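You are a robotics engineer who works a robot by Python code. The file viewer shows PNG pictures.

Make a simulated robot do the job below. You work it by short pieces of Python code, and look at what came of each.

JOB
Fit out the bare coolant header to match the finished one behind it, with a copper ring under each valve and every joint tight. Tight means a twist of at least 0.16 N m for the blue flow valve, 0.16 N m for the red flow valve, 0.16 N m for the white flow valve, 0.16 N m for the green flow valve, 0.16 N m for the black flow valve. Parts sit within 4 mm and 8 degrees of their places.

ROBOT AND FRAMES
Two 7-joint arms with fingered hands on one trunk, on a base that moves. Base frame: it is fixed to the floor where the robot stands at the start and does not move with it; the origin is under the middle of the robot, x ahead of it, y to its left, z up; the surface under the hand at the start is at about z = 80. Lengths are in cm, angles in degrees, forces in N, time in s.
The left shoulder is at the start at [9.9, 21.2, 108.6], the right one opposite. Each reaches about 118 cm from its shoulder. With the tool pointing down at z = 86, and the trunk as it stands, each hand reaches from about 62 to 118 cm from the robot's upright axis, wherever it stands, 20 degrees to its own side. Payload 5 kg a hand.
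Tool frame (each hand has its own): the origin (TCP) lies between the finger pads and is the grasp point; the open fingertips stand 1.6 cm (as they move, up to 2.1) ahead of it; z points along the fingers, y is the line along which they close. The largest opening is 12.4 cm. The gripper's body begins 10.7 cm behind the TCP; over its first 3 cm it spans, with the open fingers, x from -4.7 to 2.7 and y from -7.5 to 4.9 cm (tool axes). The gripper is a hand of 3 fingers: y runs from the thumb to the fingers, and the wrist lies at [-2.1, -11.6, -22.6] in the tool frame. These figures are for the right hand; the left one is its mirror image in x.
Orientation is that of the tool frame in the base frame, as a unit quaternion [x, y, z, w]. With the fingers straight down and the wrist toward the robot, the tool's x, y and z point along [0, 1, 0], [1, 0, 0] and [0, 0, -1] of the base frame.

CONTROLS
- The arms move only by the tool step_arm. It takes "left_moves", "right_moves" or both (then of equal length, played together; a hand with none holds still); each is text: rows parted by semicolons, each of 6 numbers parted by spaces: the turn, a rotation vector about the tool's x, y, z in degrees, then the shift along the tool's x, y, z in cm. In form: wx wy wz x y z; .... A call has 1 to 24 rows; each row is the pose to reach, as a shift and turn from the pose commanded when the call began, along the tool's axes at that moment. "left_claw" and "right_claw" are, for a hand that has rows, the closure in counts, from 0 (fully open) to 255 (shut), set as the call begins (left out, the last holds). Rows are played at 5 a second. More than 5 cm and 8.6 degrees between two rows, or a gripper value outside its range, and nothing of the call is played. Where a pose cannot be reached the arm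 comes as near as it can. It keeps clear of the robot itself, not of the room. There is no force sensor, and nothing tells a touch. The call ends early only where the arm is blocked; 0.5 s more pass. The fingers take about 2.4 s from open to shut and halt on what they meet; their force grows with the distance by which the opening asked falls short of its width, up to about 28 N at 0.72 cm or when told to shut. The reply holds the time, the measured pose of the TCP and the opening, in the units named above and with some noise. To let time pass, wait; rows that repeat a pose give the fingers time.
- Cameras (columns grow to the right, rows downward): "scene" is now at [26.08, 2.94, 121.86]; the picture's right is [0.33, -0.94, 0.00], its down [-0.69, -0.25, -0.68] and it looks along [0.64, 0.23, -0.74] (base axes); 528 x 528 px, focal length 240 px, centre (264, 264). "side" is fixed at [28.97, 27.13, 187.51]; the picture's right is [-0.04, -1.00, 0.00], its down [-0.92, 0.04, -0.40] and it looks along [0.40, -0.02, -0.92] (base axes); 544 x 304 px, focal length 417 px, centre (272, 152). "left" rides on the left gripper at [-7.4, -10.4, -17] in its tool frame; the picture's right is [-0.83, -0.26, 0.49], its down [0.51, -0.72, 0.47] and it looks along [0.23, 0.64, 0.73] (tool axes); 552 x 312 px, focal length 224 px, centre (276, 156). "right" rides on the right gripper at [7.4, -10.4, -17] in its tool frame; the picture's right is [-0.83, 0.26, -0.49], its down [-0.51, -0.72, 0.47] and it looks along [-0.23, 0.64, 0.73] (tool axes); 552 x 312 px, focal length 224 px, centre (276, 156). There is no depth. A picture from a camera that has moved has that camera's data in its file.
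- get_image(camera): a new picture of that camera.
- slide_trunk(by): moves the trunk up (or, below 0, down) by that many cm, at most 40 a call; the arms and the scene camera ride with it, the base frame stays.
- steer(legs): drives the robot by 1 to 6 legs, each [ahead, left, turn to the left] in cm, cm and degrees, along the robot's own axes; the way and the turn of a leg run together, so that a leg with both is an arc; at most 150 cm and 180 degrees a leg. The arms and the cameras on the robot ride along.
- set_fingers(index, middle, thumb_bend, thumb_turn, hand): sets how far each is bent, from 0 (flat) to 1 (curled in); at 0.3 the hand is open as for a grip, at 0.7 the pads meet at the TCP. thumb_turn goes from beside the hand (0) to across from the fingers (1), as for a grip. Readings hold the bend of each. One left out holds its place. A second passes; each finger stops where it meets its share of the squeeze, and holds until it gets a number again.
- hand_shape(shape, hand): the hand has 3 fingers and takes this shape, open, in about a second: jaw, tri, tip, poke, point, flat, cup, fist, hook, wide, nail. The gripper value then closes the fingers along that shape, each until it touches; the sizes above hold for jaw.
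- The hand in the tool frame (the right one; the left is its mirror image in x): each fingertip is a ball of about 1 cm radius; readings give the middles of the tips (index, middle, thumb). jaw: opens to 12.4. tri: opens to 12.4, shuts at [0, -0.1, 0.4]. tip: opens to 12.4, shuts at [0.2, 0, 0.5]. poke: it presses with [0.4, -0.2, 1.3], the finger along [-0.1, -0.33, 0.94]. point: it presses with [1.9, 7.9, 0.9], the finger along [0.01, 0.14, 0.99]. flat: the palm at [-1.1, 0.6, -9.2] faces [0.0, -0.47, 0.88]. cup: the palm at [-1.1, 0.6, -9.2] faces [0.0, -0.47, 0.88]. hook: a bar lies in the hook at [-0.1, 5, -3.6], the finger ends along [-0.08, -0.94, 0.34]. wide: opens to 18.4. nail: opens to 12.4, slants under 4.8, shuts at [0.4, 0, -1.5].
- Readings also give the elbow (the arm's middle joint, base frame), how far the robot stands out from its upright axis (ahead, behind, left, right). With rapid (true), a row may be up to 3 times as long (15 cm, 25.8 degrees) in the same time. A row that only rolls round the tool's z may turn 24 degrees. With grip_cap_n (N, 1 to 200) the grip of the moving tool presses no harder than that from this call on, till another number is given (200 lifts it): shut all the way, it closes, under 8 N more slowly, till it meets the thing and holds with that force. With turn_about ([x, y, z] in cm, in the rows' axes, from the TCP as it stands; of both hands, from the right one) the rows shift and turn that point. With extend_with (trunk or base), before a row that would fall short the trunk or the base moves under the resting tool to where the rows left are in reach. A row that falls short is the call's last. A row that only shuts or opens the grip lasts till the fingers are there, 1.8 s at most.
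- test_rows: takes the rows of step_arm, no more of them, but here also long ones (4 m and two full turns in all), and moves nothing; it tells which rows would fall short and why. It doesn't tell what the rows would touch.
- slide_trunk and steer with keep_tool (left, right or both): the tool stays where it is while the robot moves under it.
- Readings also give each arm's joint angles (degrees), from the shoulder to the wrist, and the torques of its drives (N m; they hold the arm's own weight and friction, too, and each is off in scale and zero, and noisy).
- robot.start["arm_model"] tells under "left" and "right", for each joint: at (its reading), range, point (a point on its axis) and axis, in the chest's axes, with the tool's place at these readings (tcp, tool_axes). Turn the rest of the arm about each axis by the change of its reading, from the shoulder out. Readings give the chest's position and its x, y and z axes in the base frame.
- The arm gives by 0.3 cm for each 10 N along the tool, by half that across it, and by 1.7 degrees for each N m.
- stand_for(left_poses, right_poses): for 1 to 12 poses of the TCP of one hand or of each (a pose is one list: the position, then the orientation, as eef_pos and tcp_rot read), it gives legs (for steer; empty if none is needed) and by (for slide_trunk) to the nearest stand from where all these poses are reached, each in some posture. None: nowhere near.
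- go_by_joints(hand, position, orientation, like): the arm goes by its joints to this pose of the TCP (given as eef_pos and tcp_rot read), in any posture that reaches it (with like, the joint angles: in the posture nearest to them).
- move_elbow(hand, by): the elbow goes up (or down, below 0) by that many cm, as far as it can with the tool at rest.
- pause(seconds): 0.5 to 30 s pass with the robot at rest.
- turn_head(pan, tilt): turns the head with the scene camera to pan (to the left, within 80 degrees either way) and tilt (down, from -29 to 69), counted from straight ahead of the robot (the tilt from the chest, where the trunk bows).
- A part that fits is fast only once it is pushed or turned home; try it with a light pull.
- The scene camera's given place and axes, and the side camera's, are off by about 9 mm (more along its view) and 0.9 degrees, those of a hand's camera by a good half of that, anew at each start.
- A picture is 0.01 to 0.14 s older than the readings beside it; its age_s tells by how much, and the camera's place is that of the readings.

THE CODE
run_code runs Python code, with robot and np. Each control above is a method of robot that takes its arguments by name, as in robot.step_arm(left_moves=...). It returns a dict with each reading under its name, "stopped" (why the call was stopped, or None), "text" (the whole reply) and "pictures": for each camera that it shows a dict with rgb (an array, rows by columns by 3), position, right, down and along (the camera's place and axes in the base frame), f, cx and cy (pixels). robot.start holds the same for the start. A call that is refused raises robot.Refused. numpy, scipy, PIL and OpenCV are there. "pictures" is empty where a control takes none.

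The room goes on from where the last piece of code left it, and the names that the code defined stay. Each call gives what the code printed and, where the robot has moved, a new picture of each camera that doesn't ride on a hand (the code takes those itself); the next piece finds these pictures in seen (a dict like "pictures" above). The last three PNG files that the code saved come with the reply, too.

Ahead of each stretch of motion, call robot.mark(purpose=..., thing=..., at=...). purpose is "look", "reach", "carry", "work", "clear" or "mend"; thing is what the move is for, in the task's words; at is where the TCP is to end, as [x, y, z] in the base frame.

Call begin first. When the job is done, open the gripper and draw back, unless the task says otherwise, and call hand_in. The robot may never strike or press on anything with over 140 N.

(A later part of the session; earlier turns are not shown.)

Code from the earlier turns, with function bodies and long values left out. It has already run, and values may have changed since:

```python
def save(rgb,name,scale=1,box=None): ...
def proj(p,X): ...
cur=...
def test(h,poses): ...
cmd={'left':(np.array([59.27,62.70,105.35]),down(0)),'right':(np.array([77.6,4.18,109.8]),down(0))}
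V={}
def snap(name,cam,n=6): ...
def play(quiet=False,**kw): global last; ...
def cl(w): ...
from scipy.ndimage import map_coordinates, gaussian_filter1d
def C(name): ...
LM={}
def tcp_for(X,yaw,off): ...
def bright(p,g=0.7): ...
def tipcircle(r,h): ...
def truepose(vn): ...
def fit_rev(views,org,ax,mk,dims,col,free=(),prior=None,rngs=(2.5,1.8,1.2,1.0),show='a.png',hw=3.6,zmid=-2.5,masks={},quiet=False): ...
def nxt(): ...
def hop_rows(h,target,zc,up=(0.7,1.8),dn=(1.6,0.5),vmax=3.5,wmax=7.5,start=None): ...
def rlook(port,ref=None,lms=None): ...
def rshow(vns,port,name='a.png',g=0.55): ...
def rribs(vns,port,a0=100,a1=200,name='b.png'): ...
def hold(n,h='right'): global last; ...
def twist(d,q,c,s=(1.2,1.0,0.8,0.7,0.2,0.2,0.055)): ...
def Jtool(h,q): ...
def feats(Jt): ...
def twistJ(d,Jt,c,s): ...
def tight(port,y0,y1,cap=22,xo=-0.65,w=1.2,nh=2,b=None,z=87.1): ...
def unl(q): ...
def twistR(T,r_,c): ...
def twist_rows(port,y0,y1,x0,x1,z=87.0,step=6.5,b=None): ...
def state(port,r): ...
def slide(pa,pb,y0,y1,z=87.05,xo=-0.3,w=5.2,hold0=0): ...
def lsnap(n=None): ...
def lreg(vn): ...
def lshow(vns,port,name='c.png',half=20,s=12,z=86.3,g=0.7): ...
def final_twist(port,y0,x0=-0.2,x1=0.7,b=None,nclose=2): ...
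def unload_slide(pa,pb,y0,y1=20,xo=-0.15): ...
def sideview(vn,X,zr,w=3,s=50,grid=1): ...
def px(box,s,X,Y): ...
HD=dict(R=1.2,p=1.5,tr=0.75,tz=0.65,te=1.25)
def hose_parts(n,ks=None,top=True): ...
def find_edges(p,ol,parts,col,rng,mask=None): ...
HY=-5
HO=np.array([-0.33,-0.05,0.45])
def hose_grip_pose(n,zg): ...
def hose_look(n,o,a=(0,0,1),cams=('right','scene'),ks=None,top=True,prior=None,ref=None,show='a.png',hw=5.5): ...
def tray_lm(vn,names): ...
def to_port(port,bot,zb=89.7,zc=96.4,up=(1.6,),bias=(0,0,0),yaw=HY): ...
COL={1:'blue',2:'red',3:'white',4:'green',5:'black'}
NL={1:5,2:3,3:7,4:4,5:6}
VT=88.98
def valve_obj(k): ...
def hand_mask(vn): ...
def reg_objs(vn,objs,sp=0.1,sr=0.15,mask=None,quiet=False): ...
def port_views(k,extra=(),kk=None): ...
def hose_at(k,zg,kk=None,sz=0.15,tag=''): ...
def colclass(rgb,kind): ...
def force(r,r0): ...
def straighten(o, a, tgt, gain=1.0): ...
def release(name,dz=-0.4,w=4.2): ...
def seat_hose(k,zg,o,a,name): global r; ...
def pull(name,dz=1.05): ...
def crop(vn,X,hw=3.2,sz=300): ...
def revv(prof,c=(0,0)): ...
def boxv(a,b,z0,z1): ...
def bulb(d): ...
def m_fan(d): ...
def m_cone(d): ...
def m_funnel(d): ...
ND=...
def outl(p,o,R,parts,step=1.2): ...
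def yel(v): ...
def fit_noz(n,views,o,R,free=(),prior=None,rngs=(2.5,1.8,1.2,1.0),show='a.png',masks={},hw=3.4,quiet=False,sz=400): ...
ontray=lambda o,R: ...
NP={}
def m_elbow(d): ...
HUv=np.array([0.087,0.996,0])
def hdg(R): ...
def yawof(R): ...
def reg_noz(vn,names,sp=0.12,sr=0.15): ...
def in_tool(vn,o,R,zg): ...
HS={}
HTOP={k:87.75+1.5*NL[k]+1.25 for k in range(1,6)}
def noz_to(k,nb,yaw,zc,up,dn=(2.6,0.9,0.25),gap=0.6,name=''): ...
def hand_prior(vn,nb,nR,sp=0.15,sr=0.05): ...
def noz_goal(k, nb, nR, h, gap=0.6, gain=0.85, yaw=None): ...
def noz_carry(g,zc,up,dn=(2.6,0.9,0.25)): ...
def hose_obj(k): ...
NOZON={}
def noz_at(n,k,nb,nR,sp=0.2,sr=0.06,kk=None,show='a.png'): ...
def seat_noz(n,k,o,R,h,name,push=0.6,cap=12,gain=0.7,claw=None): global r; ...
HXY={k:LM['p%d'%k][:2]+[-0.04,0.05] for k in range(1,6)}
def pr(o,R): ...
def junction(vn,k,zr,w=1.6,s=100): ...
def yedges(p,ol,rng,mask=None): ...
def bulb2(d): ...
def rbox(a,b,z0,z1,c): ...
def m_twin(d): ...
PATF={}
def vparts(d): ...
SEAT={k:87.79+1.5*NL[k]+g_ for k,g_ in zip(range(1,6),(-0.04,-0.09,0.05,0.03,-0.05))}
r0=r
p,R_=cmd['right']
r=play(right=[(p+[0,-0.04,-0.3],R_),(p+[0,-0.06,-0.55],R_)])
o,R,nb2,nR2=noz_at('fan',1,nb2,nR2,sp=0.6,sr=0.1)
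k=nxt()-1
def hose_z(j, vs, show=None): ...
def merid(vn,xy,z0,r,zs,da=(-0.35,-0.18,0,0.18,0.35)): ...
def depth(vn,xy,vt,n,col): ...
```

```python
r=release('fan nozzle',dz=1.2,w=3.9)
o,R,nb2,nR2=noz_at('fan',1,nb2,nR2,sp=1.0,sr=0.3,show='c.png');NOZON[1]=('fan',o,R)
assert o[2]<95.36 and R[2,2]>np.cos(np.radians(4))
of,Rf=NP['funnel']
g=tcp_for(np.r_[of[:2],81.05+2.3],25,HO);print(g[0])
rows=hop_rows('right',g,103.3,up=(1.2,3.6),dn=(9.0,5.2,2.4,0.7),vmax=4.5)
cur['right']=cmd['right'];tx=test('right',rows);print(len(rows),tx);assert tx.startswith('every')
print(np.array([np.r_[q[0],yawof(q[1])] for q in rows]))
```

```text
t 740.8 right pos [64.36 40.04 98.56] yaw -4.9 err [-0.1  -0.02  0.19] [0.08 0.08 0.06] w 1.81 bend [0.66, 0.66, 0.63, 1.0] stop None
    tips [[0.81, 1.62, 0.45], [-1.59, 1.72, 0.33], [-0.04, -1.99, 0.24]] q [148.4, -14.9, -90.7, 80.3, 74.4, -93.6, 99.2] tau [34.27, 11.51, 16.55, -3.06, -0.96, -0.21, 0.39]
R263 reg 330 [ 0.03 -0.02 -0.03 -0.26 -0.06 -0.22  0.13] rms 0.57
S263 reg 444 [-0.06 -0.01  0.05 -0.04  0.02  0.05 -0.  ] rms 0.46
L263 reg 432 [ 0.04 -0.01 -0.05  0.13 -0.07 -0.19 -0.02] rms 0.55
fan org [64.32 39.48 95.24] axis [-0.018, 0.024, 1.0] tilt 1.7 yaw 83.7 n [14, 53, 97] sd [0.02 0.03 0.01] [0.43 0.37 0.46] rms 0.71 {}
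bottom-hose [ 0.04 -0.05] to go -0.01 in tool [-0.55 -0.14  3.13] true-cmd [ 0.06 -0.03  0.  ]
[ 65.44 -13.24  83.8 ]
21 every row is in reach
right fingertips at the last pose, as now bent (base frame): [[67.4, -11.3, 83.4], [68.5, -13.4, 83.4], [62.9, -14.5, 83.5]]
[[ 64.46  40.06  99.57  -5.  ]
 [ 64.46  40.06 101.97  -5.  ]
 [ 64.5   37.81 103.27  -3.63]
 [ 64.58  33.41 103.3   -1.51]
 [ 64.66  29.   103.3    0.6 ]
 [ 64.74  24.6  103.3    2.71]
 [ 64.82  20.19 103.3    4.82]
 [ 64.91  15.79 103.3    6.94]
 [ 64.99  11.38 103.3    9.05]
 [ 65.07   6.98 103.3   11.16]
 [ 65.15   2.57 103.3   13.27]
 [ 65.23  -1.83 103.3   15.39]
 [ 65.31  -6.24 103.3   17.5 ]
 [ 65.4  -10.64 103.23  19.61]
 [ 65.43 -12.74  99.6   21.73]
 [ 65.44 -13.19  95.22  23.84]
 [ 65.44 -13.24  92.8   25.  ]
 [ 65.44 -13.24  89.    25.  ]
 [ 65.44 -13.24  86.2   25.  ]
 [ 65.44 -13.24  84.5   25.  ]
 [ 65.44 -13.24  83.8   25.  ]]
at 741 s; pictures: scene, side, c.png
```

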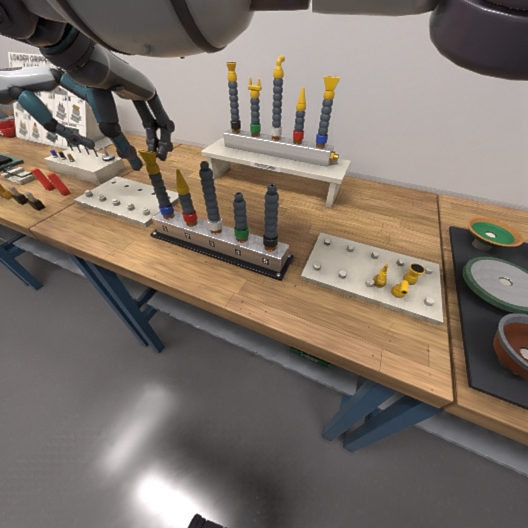

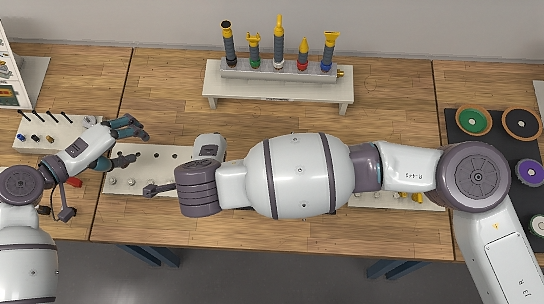

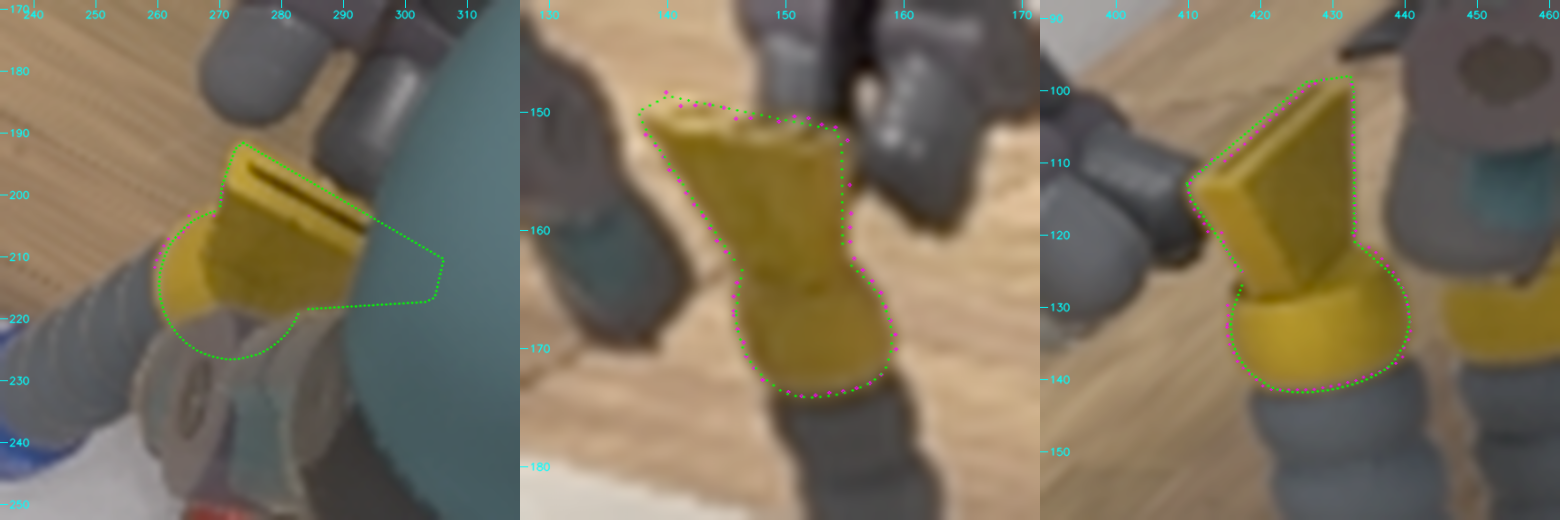

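```python
robot.mark(purpose='reach',thing='funnel nozzle',at=np.round(g[0],1).tolist())
r=play(right=rows,right_claw=cl(4.0))
k=nxt();vn='R%d'%k;snap(vn,'right',12);snap('S%d'%k,'scene',16);snap('L%d'%k,'left',16)
save(bright(C(vn))['rgb'],'b.png',2)
reg_noz(vn,['twin','elbow'])
o,R,_=fit_noz('funnel',[vn],*NP['funnel'],prior=ontray,masks={vn:hand_mask(vn)},show='c.png')
in_tool(vn,o,R,2.3);_=in_tool(vn,*NP['funnel'],2.3)
```

```text
t 745.7 right pos [ 65.4  -13.34  83.58] yaw 24.9 err [-0.04 -0.1  -0.22] [ 0.    0.   -0.09] w 4.12 bend [0.57, 0.57, 0.56, 1.0] stop None
    tips [[0.9, 2.97, 0.54], [-1.49, 3.0, 0.33], [-0.06, -3.05, 0.32]] q [128.2, 59.6, -90.5, 130.4, 61.9, -65.1, 52.3] tau [27.22, 0.51, 15.46, 1.84, -0.57, 0.67, 0.36]
R264 reg 148 [-0.11  0.21  0.16  0.05 -0.02 -0.05] rms 0.55
funnel org [ 65.5  -13.6   81.07] axis [0.0, 0.0, 1.0] tilt 0.0 yaw 0.6 n [19] sd [0.04 0.02 0.04] [0.57 0.57 9.2 ] rms 0.28 {}
grip point in tool [-0.43 -0.05  0.38] axis [ 0.  0. -1.] hdg-yaw -24.2 true-cmd [-0.08  0.06 -0.05]
grip point in tool [-0.43  0.01  0.42] axis [-0.  0. -1.] hdg-yaw -29.8 true-cmd [-0.08  0.06 -0.05]
at 746 s; pictures: scene, side, b.png, c.png
```

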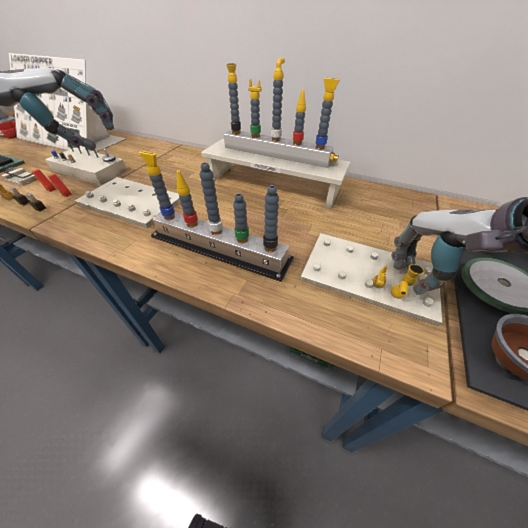

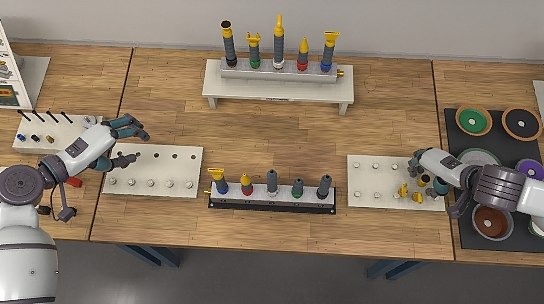

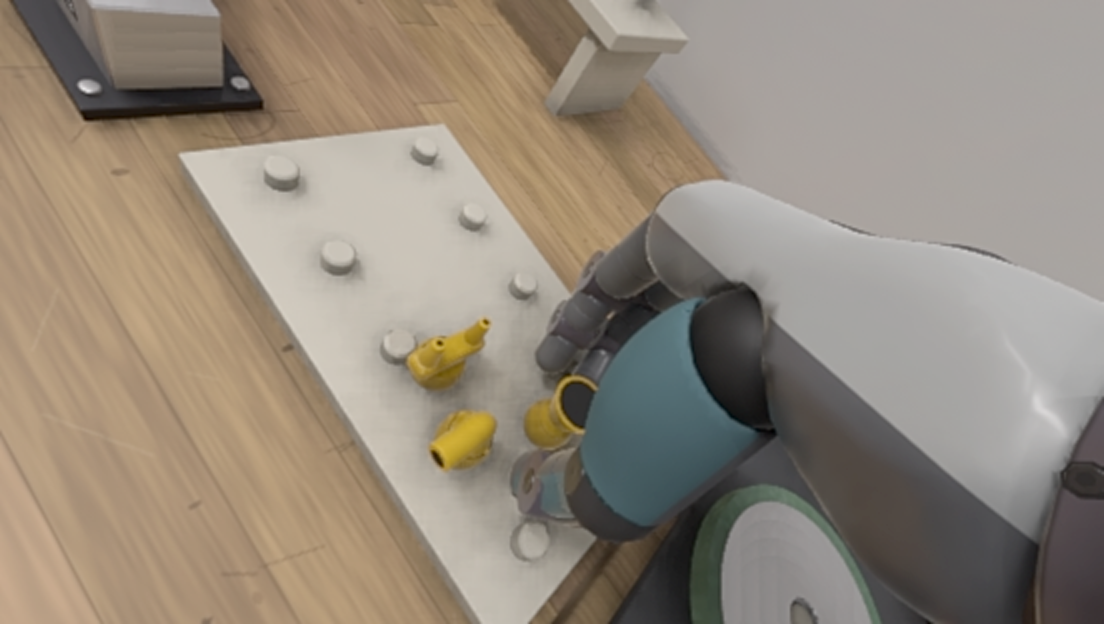

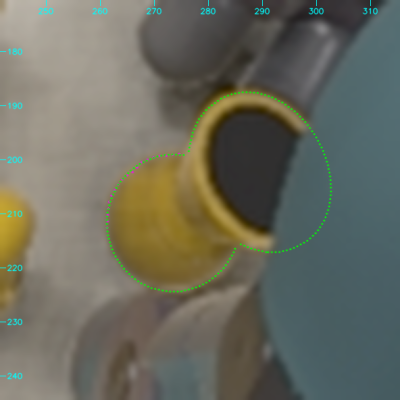

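```python
p,R_=cmd['right'];p1=p+R_@np.array([-0.15,0,0])
r=play(right=[(p1,R_)]*4,right_claw=cl(0.2),grip_cap_n=8)
tc=tipcircle(r,'right');print(tc)
k=nxt();vn='R%d'%k;snap(vn,'right',12);snap('S%d'%k,'scene',14);reg_noz(vn,['twin','elbow']);reg_objs('S%d'%k,[valve_obj(j) for j in range(1,6)]+[hose_obj(j) for j in range(3,6)])
o,R,_=fit_noz('funnel',[vn,'S%d'%k],*NP['funnel'],prior=lambda o,R:np.r_[(o[2]-81.07)/0.1,R[:2,2]/0.05],masks={vn:hand_mask(vn)},show='c.png',sz=600)
nb,nR=in_tool(vn,o,R,2.3)
```

```text
t 747.0 right pos [ 65.49 -13.34  83.76] yaw 24.9 err [-0.02  0.04 -0.04] [ 0.04 -0.16 -0.09] w 0.42 bend [0.67, 0.66, 0.67, 1.0] stop None
    tips [[0.94, 1.23, 0.6], [-1.57, 1.41, 0.69], [0.05, -1.78, 0.52]] q [128.3, 59.6, -90.3, 130.3, 62.1, -65.1, 52.2] tau [27.2, -0.18, 16.31, 2.4, -0.25, 0.39, 0.1]
(array([-0.41, -0.01]), np.float64(1.8314069692752855))
R265 reg 150 [-0.06  0.14  0.19  0.01 -0.05 -0.11] rms 0.51
S265 reg 360 [-0.05 -0.01  0.05 -0.04  0.01  0.05  0.04] rms 0.45
funnel org [ 65.31 -13.68  81.05] axis [0.017, 0.021, 1.0] tilt 1.5 yaw -14.0 n [19, 14] sd [0.07 0.02 0.09] [0.68 1.39 8.25] rms 0.30 {}
grip point in tool [-0.34 -0.23  0.58] axis [ 0.01  0.03 -1.  ] hdg-yaw -38.7 true-cmd [-0.09  0.15  0.13]
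at 747 s; pictures: scene, side, c.png
```

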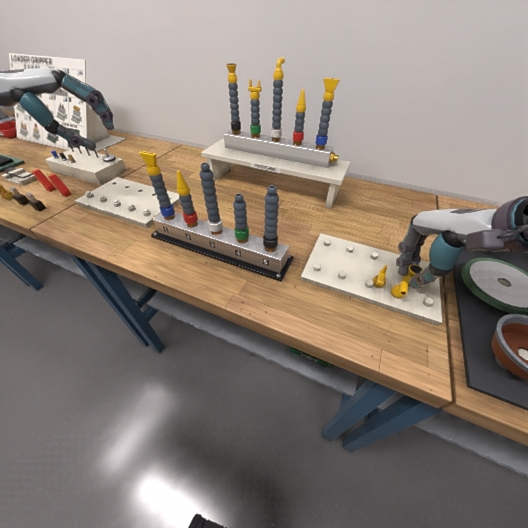

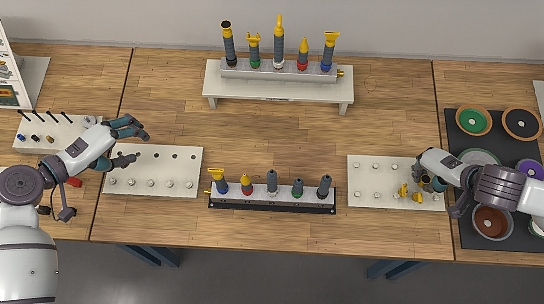

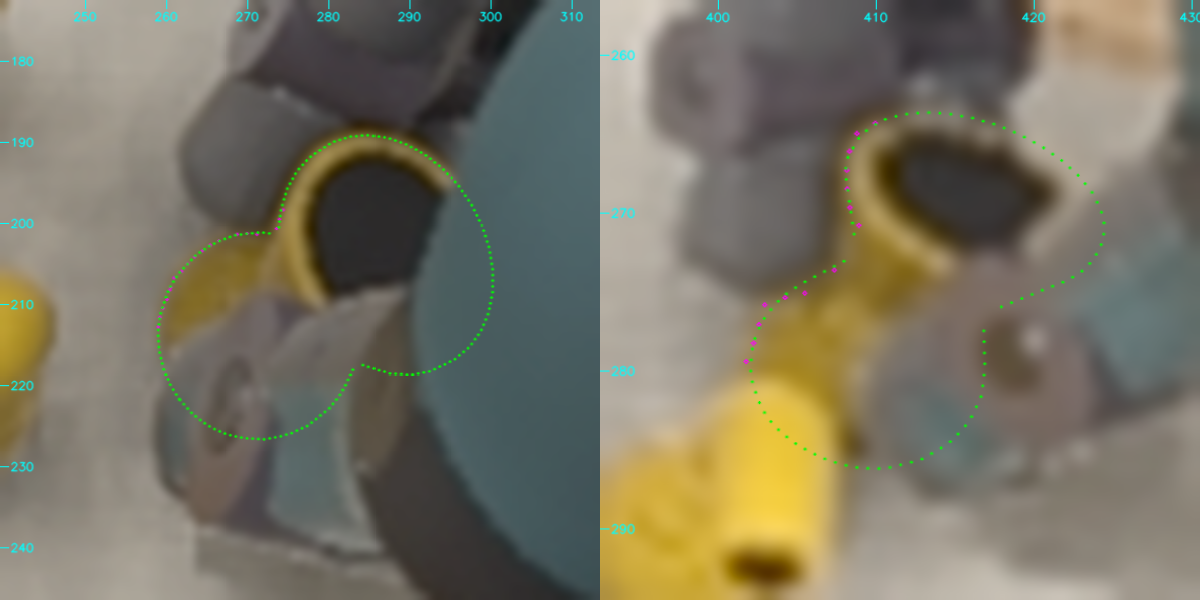

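```python
nb=np.array([-0.35,-0.25,2.8])
g=tcp_for(np.r_[HXY[5],HTOP[5]+0.7],HY,nb)
robot.mark(purpose='carry',thing='funnel nozzle to the 6-link hose',at=np.round(g[0]-[0,0,2],1).tolist())
r=noz_carry(g,103.0,(0.15,1.0,3.2,6.6,10),dn=(1.0,0.25));r0=r
print(tipcircle(r,'right'))
o,R,nb,nR=noz_at('funnel',5,nb,nR,sp=0.25,sr=0.12)
```

```text
t 751.0 right pos [ 62.12  14.34 101.66] yaw -5.0 err [-0.21  0.05  0.16] [-0.01 -0.16 -0.03] w 0.85 bend [0.7, 0.67, 0.67, 1.0] stop None
    tips [[0.7, 0.94, 0.42], [-1.69, 1.51, 0.53], [0.04, -1.64, 0.29]] q [149.8, 16.1, -87.5, 114.7, 76.7, -97.3, 101.9] tau [33.0, 5.38, 16.3, -3.51, -0.81, -0.08, 0.22]
(array([-0.8 , -0.05]), np.float64(1.7971395135818047))
R266 reg 393 [ 0.01 -0.22  0.04 -0.12 -0.13 -0.03  0.26] rms 0.64
S266 reg 430 [-0.02  0.02  0.07 -0.07  0.05  0.05 -0.01] rms 0.48
L266 reg 449 [ 0.01  0.04 -0.01  0.22  0.08 -0.1   0.14] rms 0.60
funnel org [62.09 13.92 98.91] axis [-0.014, -0.108, 0.994] tilt 6.3 yaw -42.7 n [12, 23, 33] sd [0.03 0.03 0.02] [1.17 0.97 4.72] rms 0.58 {}
bottom-hose [ 0.04 -0.04] to go 2.17 in tool [-0.31 -0.16  2.83] true-cmd [-0.07 -0.07  0.24]
at 751 s; pictures: scene, side, a.png
```

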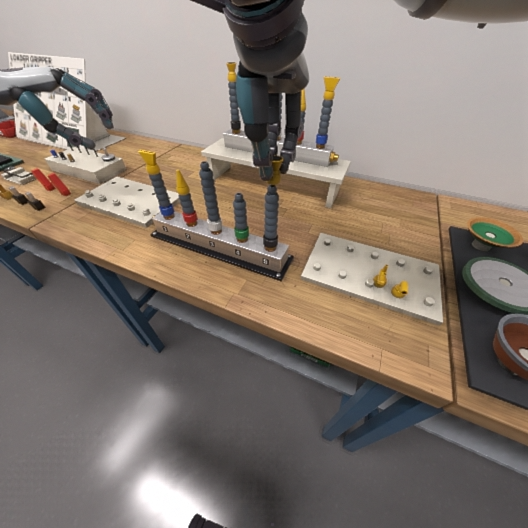

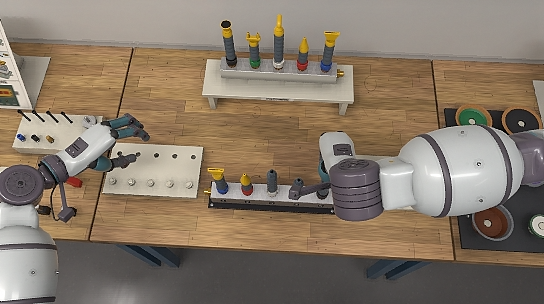

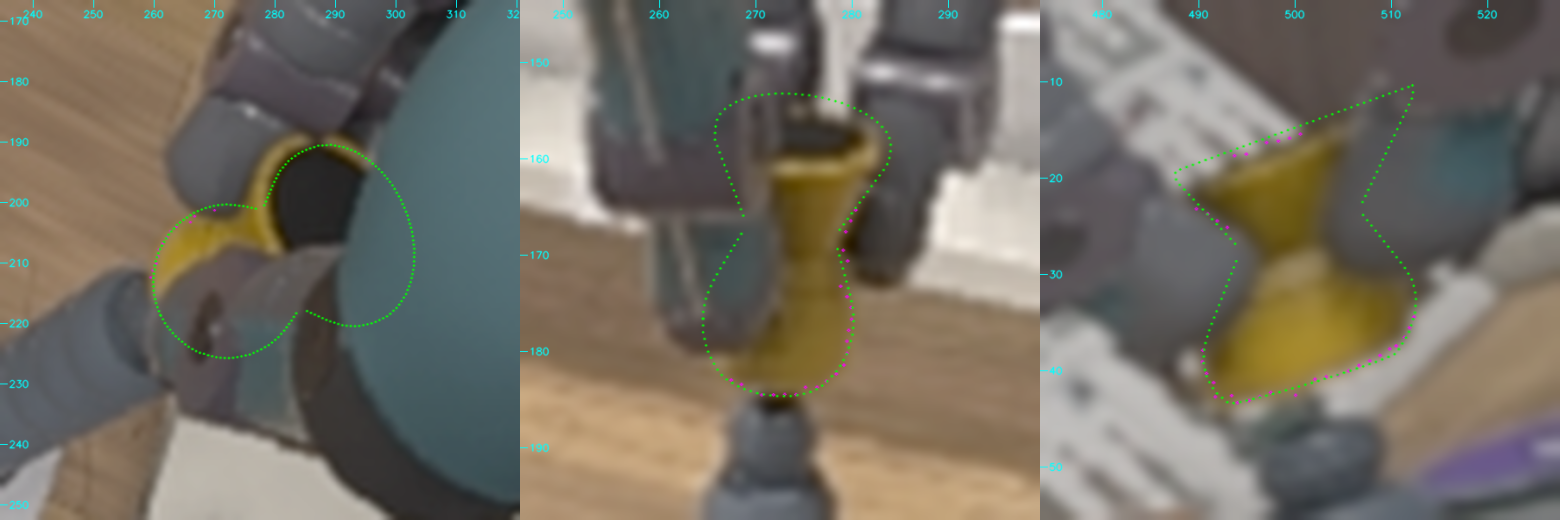

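```python
def mouth_edges(vn,o,R,rm,h,rng=3):
    p=C(vn);t=np.linspace(0,2*np.pi,60,endpoint=False);L=np.c_[rm*np.cos(t),rm*np.sin(t),np.full(60,h)];u=proj(p,o+L@R.T);c=proj(p,o+R[:,2]*h)
    tg=np.roll(u,-1,0)-np.roll(u,1,0);nr=np.c_[tg[:,1],-tg[:,0]];nr/=np.linalg.norm(nr,axis=1)[:,None];nr*=np.sign(((u-c)*nr).sum(1))[:,None]
    ss=np.arange(-rng-2,rng+2.01,0.1);out=[];m=hand_mask(vn)
    for i in range(60):
        if m and m(u[i]): continue
        Q=u[i]+ss[:,None]*nr[i];v=np.stack([map_coordinates(p['rgb'][...,c_].astype(float),[Q[:,1],Q[:,0]],order=3,mode='nearest',prefilter=False) for c_ in range(3)],1)
        g=gaussian_filter1d(v[:,0],3,order=1)*10;j=20+np.argmax(g[20:-20])
        if g[j]>15 and v[j-15,0]<75 and yel(v[j+10])>0.15 and v[j+10,0]>90: out.append((L[i],Q[j],nr[i]))
    return out
def fit_funnel(vs,o,R,prior=None,rm=1.17,h=None,show='a.png'):
    h=h or ND['funnel']['h']-0.03
    for rng in(3,1.5):
        E={v:mouth_edges(v,o,R,rm,h,rng) for v in vs if V[v]['cam']!='left'};cams={v:C(v) for v in E}
        def pr(o2,R2):
            res=[prior(o2,R2)] if prior else []
            for v,e in E.items():
                if e:
                    z=((np.atleast_2d(proj(cams[v],o2+np.array([q[0] for q in e])@R2.T))-np.array([q[1] for q in e]))*np.array([q[2] for q in e])).sum(1)/(0.4 if v[0]=='R' else 0.9);res.append(np.sign(z)*np.sqrt(np.log1p(z*z)))
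            return np.concatenate(res)
        o,R,_=fit_noz('funnel',vs,o,R,prior=pr,masks={v:hand_mask(v) for v in vs},rngs=(1.5,1.0),show=show,sz=520,hw=4,quiet=rng==3)
    print({v:len(e) for v,e in E.items()});return o,R
for rm in(1.12,1.17,1.22):
    fit_funnel(['R226','R210','R236','R264'],*NP['funnel'],prior=ontray,rm=rm,show=None)
k=nxt()-1;vs=['R266','S266','L266']
o,R=fit_funnel(vs,o,R,prior=hand_prior('R266',nb,nR,0.25,0.2))
print(o[:2]-HXY[5],o[2]-SEAT[5])
```

```text
funnel org [ 65.55 -13.59  80.99] axis [-0.0, 0.002, 1.0] tilt 0.1 yaw -5.5 n [76, 47, 46, 20] sd [0.01 0.01 0.01] [0.14 0.13 2.7 ] rms 0.49 {}
{'R226': 60, 'R210': 36, 'R236': 30, 'R264': 12}
funnel org [ 65.54 -13.59  80.96] axis [0.007, -0.003, 1.0] tilt 0.4 yaw -26.9 n [76, 47, 46, 20] sd [0.01 0.01 0.01] [0.13 0.12 0.91] rms 0.38 {}
{'R226': 60, 'R210': 34, 'R236': 30, 'R264': 11}
funnel org [ 65.54 -13.59  80.97] axis [0.007, -0.003, 1.0] tilt 0.4 yaw -5.1 n [77, 48, 47, 19] sd [0.01 0.01 0.01] [0.13 0.13 0.53] rms 0.39 {}
{'R226': 60, 'R210': 35, 'R236': 29, 'R264': 11}
funnel org [62.05 13.88 98.91] axis [0.033, -0.037, 0.999] tilt 2.8 yaw -40.3 n [13, 22, 30] sd [0.03 0.02 0.02] [0.59 0.93 7.54] rms 0.60 {}
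{'R266': 7, 'S266': 16}
[-0.   -0.09] 2.1725070959236916
at 751 s; pictures: a.png
```

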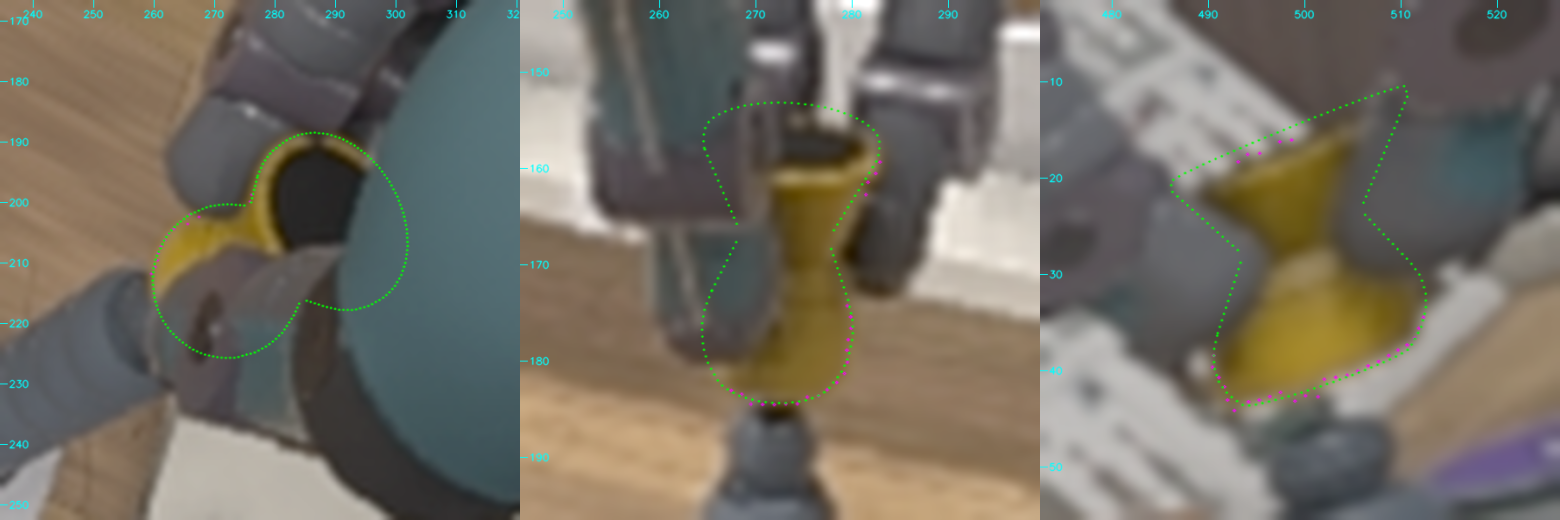

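```python
HXY={k:LM['p%d'%k][:2]+[-0.02,0.0] for k in range(1,6)}
ND['funnel']['h']=3.8
seat_noz('funnel',5,o,R,None,'funnel nozzle on the 6-link hose',gain=1.0,cap=11,push=0.95,claw=cl(0.2))
print(r['right_fingertips'])
pm,Rm=truepose('R266');nb=Rm.T@(o-pm);nR=Rm.T@R
o,R,nb2,nR2=noz_at('funnel',5,nb,nR,sp=0.4,sr=0.15);k=nxt()-1;vs=[v+str(k) for v in'RSL']
o,R=fit_funnel(vs,o,R,prior=hand_prior(vs[0],nb,nR,0.4,0.2));print(o[:2]-HXY[5],o[2]-SEAT[5])
```

```text
[-0.06  0.13 -0.01] -4.964986716909547
t 752.0 right pos [ 62.22  14.49 100.12] yaw -5.0 err [-0.05  0.07  0.3 ] [ 0.25 -0.16 -0.02] w 0.86 bend [0.7, 0.67, 0.67, 1.0] stop None
    tips [[0.7, 0.94, 0.42], [-1.59, 1.39, 0.37], [0.04, -1.64, 0.29]] q [149.6, 14.9, -89.2, 115.5, 74.4, -98.3, 103.0] tau [30.91, 4.18, 13.39, -2.01, -0.42, -0.29, -0.01]
[-1.   0.9  5.1]
[[0.7, 0.94, 0.42], [-1.59, 1.39, 0.37], [0.04, -1.64, 0.29]]
R268 reg 387 [-0.03 -0.14  0.15  0.01 -0.   -0.07  0.33] rms 0.56
S268 reg 419 [-0.01  0.02  0.08 -0.07  0.07  0.05 -0.02] rms 0.47
L268 reg 468 [ 0.01  0.03 -0.01  0.25  0.06 -0.11  0.14] rms 0.61
funnel org [62.15 13.99 97.36] axis [-0.046, -0.079, 0.996] tilt 5.3 yaw -39.2 n [10, 24, 42] sd [0.02 0.02 0.01] [0.79 0.82 2.69] rms 0.52 {}
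bottom-hose [0.08 0.07] to go 0.62 in tool [-0.26 -0.15  2.88] true-cmd [-0.05 -0.09  0.41]
funnel org [62.05 13.95 97.37] axis [0.06, -0.022, 0.998] tilt 3.7 yaw -24.7 n [10, 23, 40] sd [0.02 0.02 0.01] [0.47 0.77 2.99] rms 0.52 {}
{'R268': 8, 'S268': 15}
[-0.02  0.04] 0.630762955879888
at 752 s; pictures: scene, side, a.png
```

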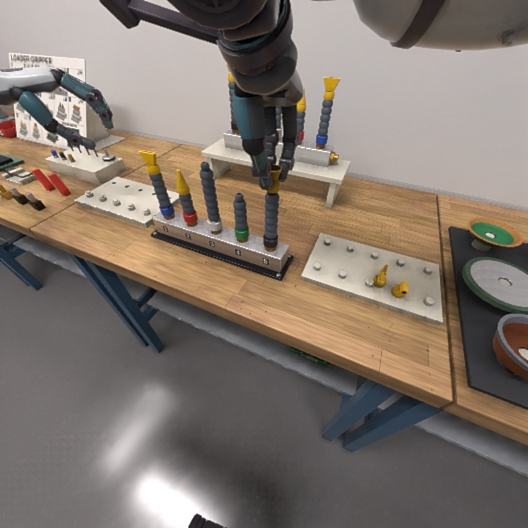

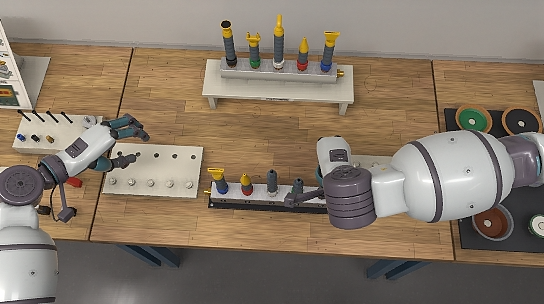

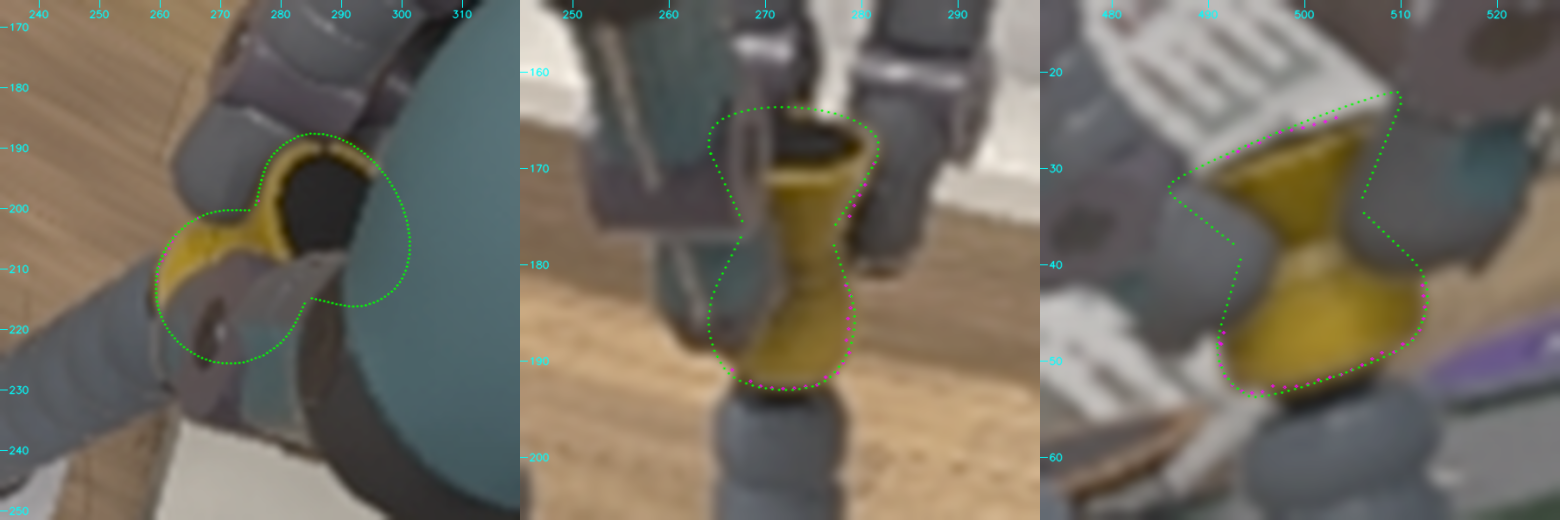

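```python
p,R_=cmd['right']
robot.mark(purpose='work',thing='funnel nozzle on the 6-link hose',at=np.round(p+[0,0.1,-0.4],1).tolist())
r=play(right=[(p+[0,0.06,-0.4],R_),(p+[0,0.12,-0.8],R_),(p+[0,0.12,-1.2],R_)],grip_cap_n=11,right_claw=cl(0.2));print(force(r,r0))
o,R,nb2,nR2=noz_at('funnel',5,nb,nR,sp=0.4,sr=0.15);k=nxt()-1;vs=[v+str(k) for v in'RSL']
o,R=fit_funnel(vs,o,R,prior=hand_prior(vs[0],nb,nR,0.4,0.2));print(o[:2]-HXY[5],o[2]-SEAT[5])
```

```text
t 753.0 right pos [62.2  14.55 99.36] yaw -5.2 err [-0.07  0.01  0.74] [ 0.33 -0.41 -0.18] w 0.97 bend [0.71, 0.67, 0.66, 1.0] stop None
    tips [[0.88, 0.86, 0.35], [-1.59, 1.39, 0.37], [-0.03, -1.49, 0.33]] q [149.0, 14.6, -89.6, 115.7, 73.5, -98.3, 103.4] tau [26.39, 1.06, 10.43, -0.21, 0.56, 0.05, 0.09]
[ 0.1 -0.2 12.3]
R270 reg 410 [-0.06 -0.09  0.06  0.06 -0.03 -0.08  0.34] rms 0.59
S270 reg 410 [-0.03  0.01  0.08 -0.06  0.06  0.05 -0.01] rms 0.47
L270 reg 449 [ 0.08  0.04  0.01  0.13 -0.02 -0.11  0.12] rms 0.58
funnel org [61.96 13.98 96.69] axis [0.182, -0.045, 0.982] tilt 10.8 yaw -42.2 n [8, 25, 38] sd [0.03 0.02 0.02] [1.13 0.98 4.25] rms 0.51 {}
bottom-hose [-0.12  0.07] to go -0.05 in tool [-0.4  -0.34  2.76] true-cmd [-0.05 -0.1   0.83]
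funnel org [62.04 13.98 96.74] axis [0.051, -0.014, 0.999] tilt 3.1 yaw -39.1 n [11, 24, 30] sd [0.02 0.02 0.02] [0.63 0.72 6.57] rms 0.52 {}
{'R270': 8, 'S270': 18}
[-0.03  0.06] 0.0032624541541679264
at 753 s; pictures: scene, side, a.png
```

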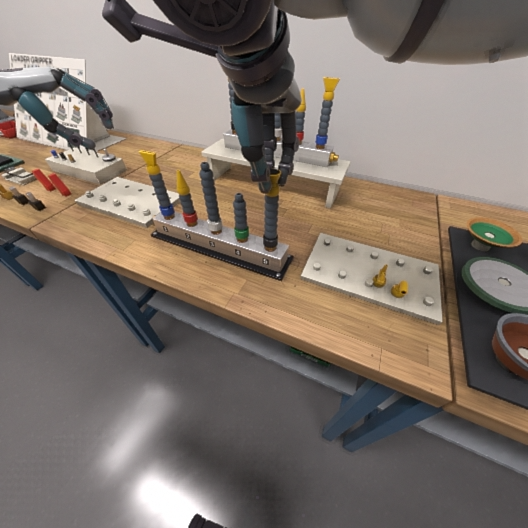

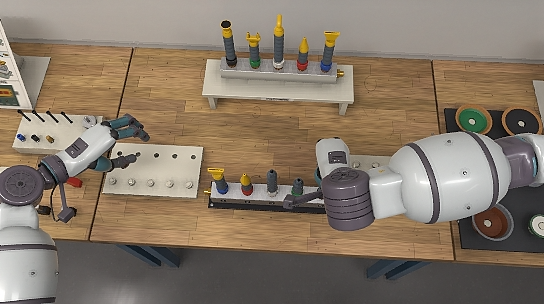

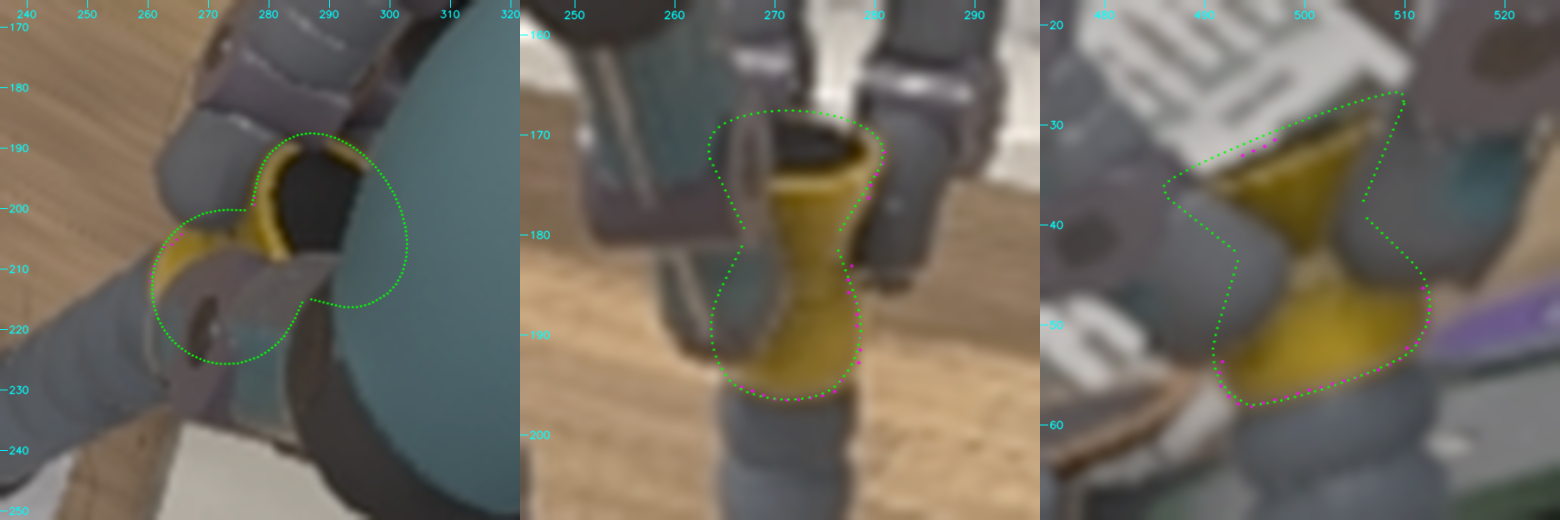

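```python
p,R_=cmd['right']
r=play(right=[(p+[-0.05,0,-0.35],R_)]);print(force(r,r0))
o1,R1,_,_=noz_at('funnel',5,nb,nR,sp=0.4,sr=0.05,show=None)
r=pull('funnel nozzle',1.6)
o,R,nb2,nR2=noz_at('funnel',5,nb,nR,sp=0.4,sr=0.05);k=nxt()-1;vs=[v+str(k) for v in'RSL']
o,R=fit_funnel(vs,o,R,prior=hand_prior(vs[0],nb,nR,0.4,0.2));print(o[:2]-HXY[5],o[2]-SEAT[5])
```

```text
t 753.7 right pos [62.12 14.62 99.27] yaw -5.0 err [-0.1   0.08  1.  ] [ 0.23 -0.64 -0.01] w 0.98 bend [0.71, 0.67, 0.66, 1.0] stop None
    tips [[0.75, 0.88, 0.48], [-1.57, 1.48, 0.3], [-0.03, -1.44, 0.23]] q [148.9, 14.6, -89.6, 115.9, 73.3, -98.3, 103.6] tau [23.0, 0.67, 7.75, 0.77, 1.34, 0.19, 0.12]
[ 0.4 -0.6 18.3]
R272 reg 407 [-0.04 -0.12 -0.03  0.02  0.04 -0.08  0.35] rms 0.57
S272 reg 412 [-0.02 -0.01  0.09 -0.06  0.08  0.06 -0.02] rms 0.45
L272 reg 447 [ 0.08  0.04  0.03  0.15  0.01 -0.1   0.12] rms 0.59
funnel org [62.07 13.98 96.69] axis [0.027, -0.032, 0.999] tilt 2.4 yaw -40.1 n [7, 26, 30] sd [0.03 0.02 0.02] [0.64 1.77 2.78] rms 0.51 {}
bottom-hose [0.   0.07] to go -0.05 in tool [-0.39 -0.17  2.7 ] true-cmd [-0.06 -0.09  1.11]
t 754.6 right pos [62.19 14.54 99.68] yaw -5.0 err [-0.03 -0.   -0.19] [ 0.26  0.   -0.02] w 0.6 bend [0.71, 0.66, 0.67, 1.0] stop None
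    tips [[0.75, 0.88, 0.48], [-1.57, 1.56, 0.55], [0.09, -1.48, 0.27]] q [149.4, 14.7, -89.6, 115.7, 74.2, -98.1, 103.3] tau [35.76, 5.96, 17.93, -3.5, -1.52, -0.06, 0.33]
[ 0.5  0.8 -3.9]
R273 reg 405 [-0.06 -0.19  0.05 -0.06  0.01 -0.23  0.34] rms 0.58
S273 reg 410 [-0.01  0.01  0.07 -0.06  0.06  0.05 -0.01] rms 0.47
L273 reg 437 [ 0.11  0.02  0.04  0.17  0.07 -0.03  0.15] rms 0.59
funnel org [62.09 14.   96.73] axis [0.018, -0.038, 0.999] tilt 2.4 yaw -40.1 n [8, 26, 31] sd [0.03 0.02 0.02] [0.55 1.66 2.74] rms 0.48 {}
bottom-hose [0.02 0.08] to go -0.01 in tool [-0.37 -0.17  2.97] true-cmd [-0.02 -0.09 -0.18]
funnel org [62.09 14.   96.75] axis [0.015, -0.026, 1.0] tilt 1.7 yaw -36.7 n [9, 25, 29] sd [0.02 0.02 0.02] [0.4  0.91 3.97] rms 0.43 {}
{'R273': 4, 'S273': 16}
[0.02 0.08] 0.006089366833620602
at 755 s; pictures: scene, side, a.png
```

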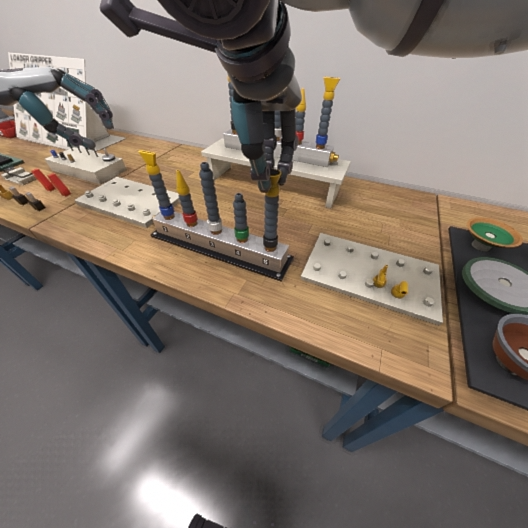

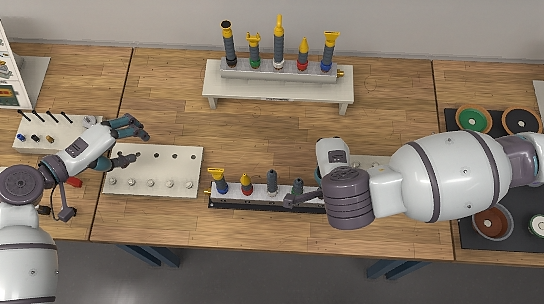

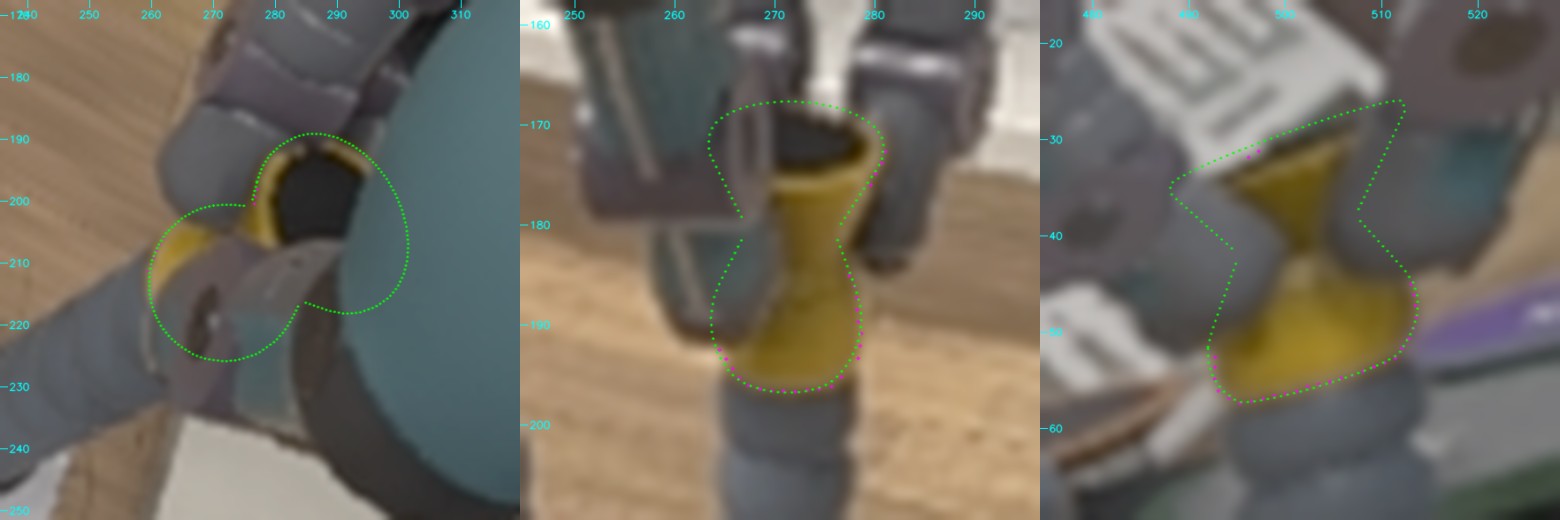

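```python
NOZON[5]=('funnel',o,R)
o,R,_=fit_noz('elbow',['R264','R226','R240','R247','R231'],*NP['elbow'],prior=lambda o,R:np.r_[(o[2]-81.1)/0.04,R[:2,2]/0.01],show=None,rngs=(1.5,1.0));NP['elbow']=(o,R)
r=release('funnel nozzle',dz=-0.2,w=4.2)
g=tcp_for(np.r_[o[:2],84.5],hdg(R)-175.1,[-0.28,1.12,0]);print(g[0],yawof(g[1]))
p,R_=cmd['right'];pre=[(p+[0,0,0.8]-0.2*HUv,R_),(p+[0,0,1.6]-2.0*HUv,R_),(p+[0,0,1.4]-5.6*HUv,R_)]
rows=pre+hop_rows('right',g,93.0,up=(),dn=(4.2,2.0,0.6),vmax=4.2,start=pre[-1])
cur['right']=cmd['right'];tx=test('right',rows);print(len(rows),tx);assert tx.startswith('every')
print(np.array([np.r_[q[0],yawof(q[1])] for q in rows]))
robot.mark(purpose='reach',thing='elbow nozzle',at=np.round(g[0],1).tolist())
r=play(right=rows,right_claw=cl(3.9))
k=nxt();vn='R%d'%k;snap(vn,'right',12);snap('S%d'%k,'scene',16);snap('L%d'%k,'left',16)
save(bright(C(vn))['rgb'],'b.png',2)
reg_noz(vn,['twin']);reg_objs('S%d'%k,[valve_obj(j) for j in range(1,6)]+[hose_obj(j) for j in range(3,5)])
o,R,_=fit_noz('elbow',[vn],*NP['elbow'],prior=lambda o,R:np.r_[(o[2]-81.1)/0.04,R[:2,2]/0.01,(hdg(R)%360-175.5)/1],masks={vn:hand_mask(vn)},show='c.png')
in_tool(vn,o,R,3.0);_=in_tool(vn,*NP['elbow'],3.0)
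```

```text
elbow org [ 61.56 -11.38  81.1 ] axis [-0.006, -0.003, 1.0] tilt 0.4 yaw 175.1 n [62, 85, 102, 96, 82] sd [0.01 0.01 0.01] [0.29 0.15 0.46] rms 0.55 {}
t 755.7 right pos [62.41 14.69 99.66] yaw -5.0 err [ 0.19  0.15 -0.01] [ 0.09 -0.15 -0.02] w 2.69 bend [0.64, 0.61, 0.6, 1.0] stop None
    tips [[0.81, 2.01, 0.46], [-1.62, 2.32, 0.44], [0.07, -2.55, 0.28]] q [149.3, 14.6, -89.6, 115.5, 74.1, -98.0, 103.2] tau [35.13, 4.02, 16.5, -3.23, -0.85, -0.03, 0.25]
[ 60.44 -11.1   84.5 ] -0.023713513443539114
13 every row is in reach
right fingertips at the last pose, as now bent (base frame): [[62.7, -10.3, 84.0], [62.9, -12.7, 84.0], [57.7, -11.1, 84.2]]
[[ 62.21  14.35 100.47  -4.96]
 [ 62.05  12.55 101.27  -4.96]
 [ 61.74   8.97 101.07  -4.96]
 [ 61.58   6.52 100.6   -4.45]
 [ 61.33   2.76  98.99  -3.66]
 [ 61.09  -0.99  97.37  -2.86]
 [ 60.85  -4.74  95.75  -2.06]
 [ 60.61  -8.48  94.11  -1.27]
 [ 60.45 -10.85  90.93  -0.46]
 [ 60.44 -11.1   88.7   -0.02]
 [ 60.44 -11.1   86.5   -0.02]
 [ 60.44 -11.1   85.1   -0.02]
 [ 60.44 -11.1   84.5   -0.02]]
t 758.8 right pos [ 60.39 -11.09  84.37] yaw -0.0 err [-0.05  0.01 -0.13] [-0.24  0.08  0.02] w 3.93 bend [0.57, 0.57, 0.57, 1.0] stop None
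    tips [[0.89, 2.9, 0.57], [-1.63, 2.92, 0.51], [-0.1, -2.96, 0.27]] q [136.5, 52.2, -98.0, 138.9, 55.8, -84.1, 89.6] tau [28.23, -0.63, 14.48, 0.7, -0.87, 0.1, 0.23]
R275 reg 80 [-0.01  0.02  0.1   0.    0.01  0.01] rms 0.48
S275 reg 271 [ 0.02  0.06  0.02 -0.08  0.02  0.05 -0.01] rms 0.46
elbow org [ 61.47 -11.37  81.1 ] axis [0.0, -0.001, 1.0] tilt 0.1 yaw 175.7 n [16] sd [0.04 0.03 0.04] [0.51 0.57 0.9 ] rms 0.17 {}
grip point in tool [-0.26  1.05  0.3 ] axis [-0.01 -0.   -1.  ] hdg-yaw 175.7 true-cmd [-0.02 -0.01 -0.1 ]
grip point in tool [-0.27  1.12  0.3 ] axis [-0.01 -0.01 -1.  ] hdg-yaw 175.1 true-cmd [-0.02 -0.01 -0.1 ]
at 759 s; pictures: scene, side, b.png, c.png
```

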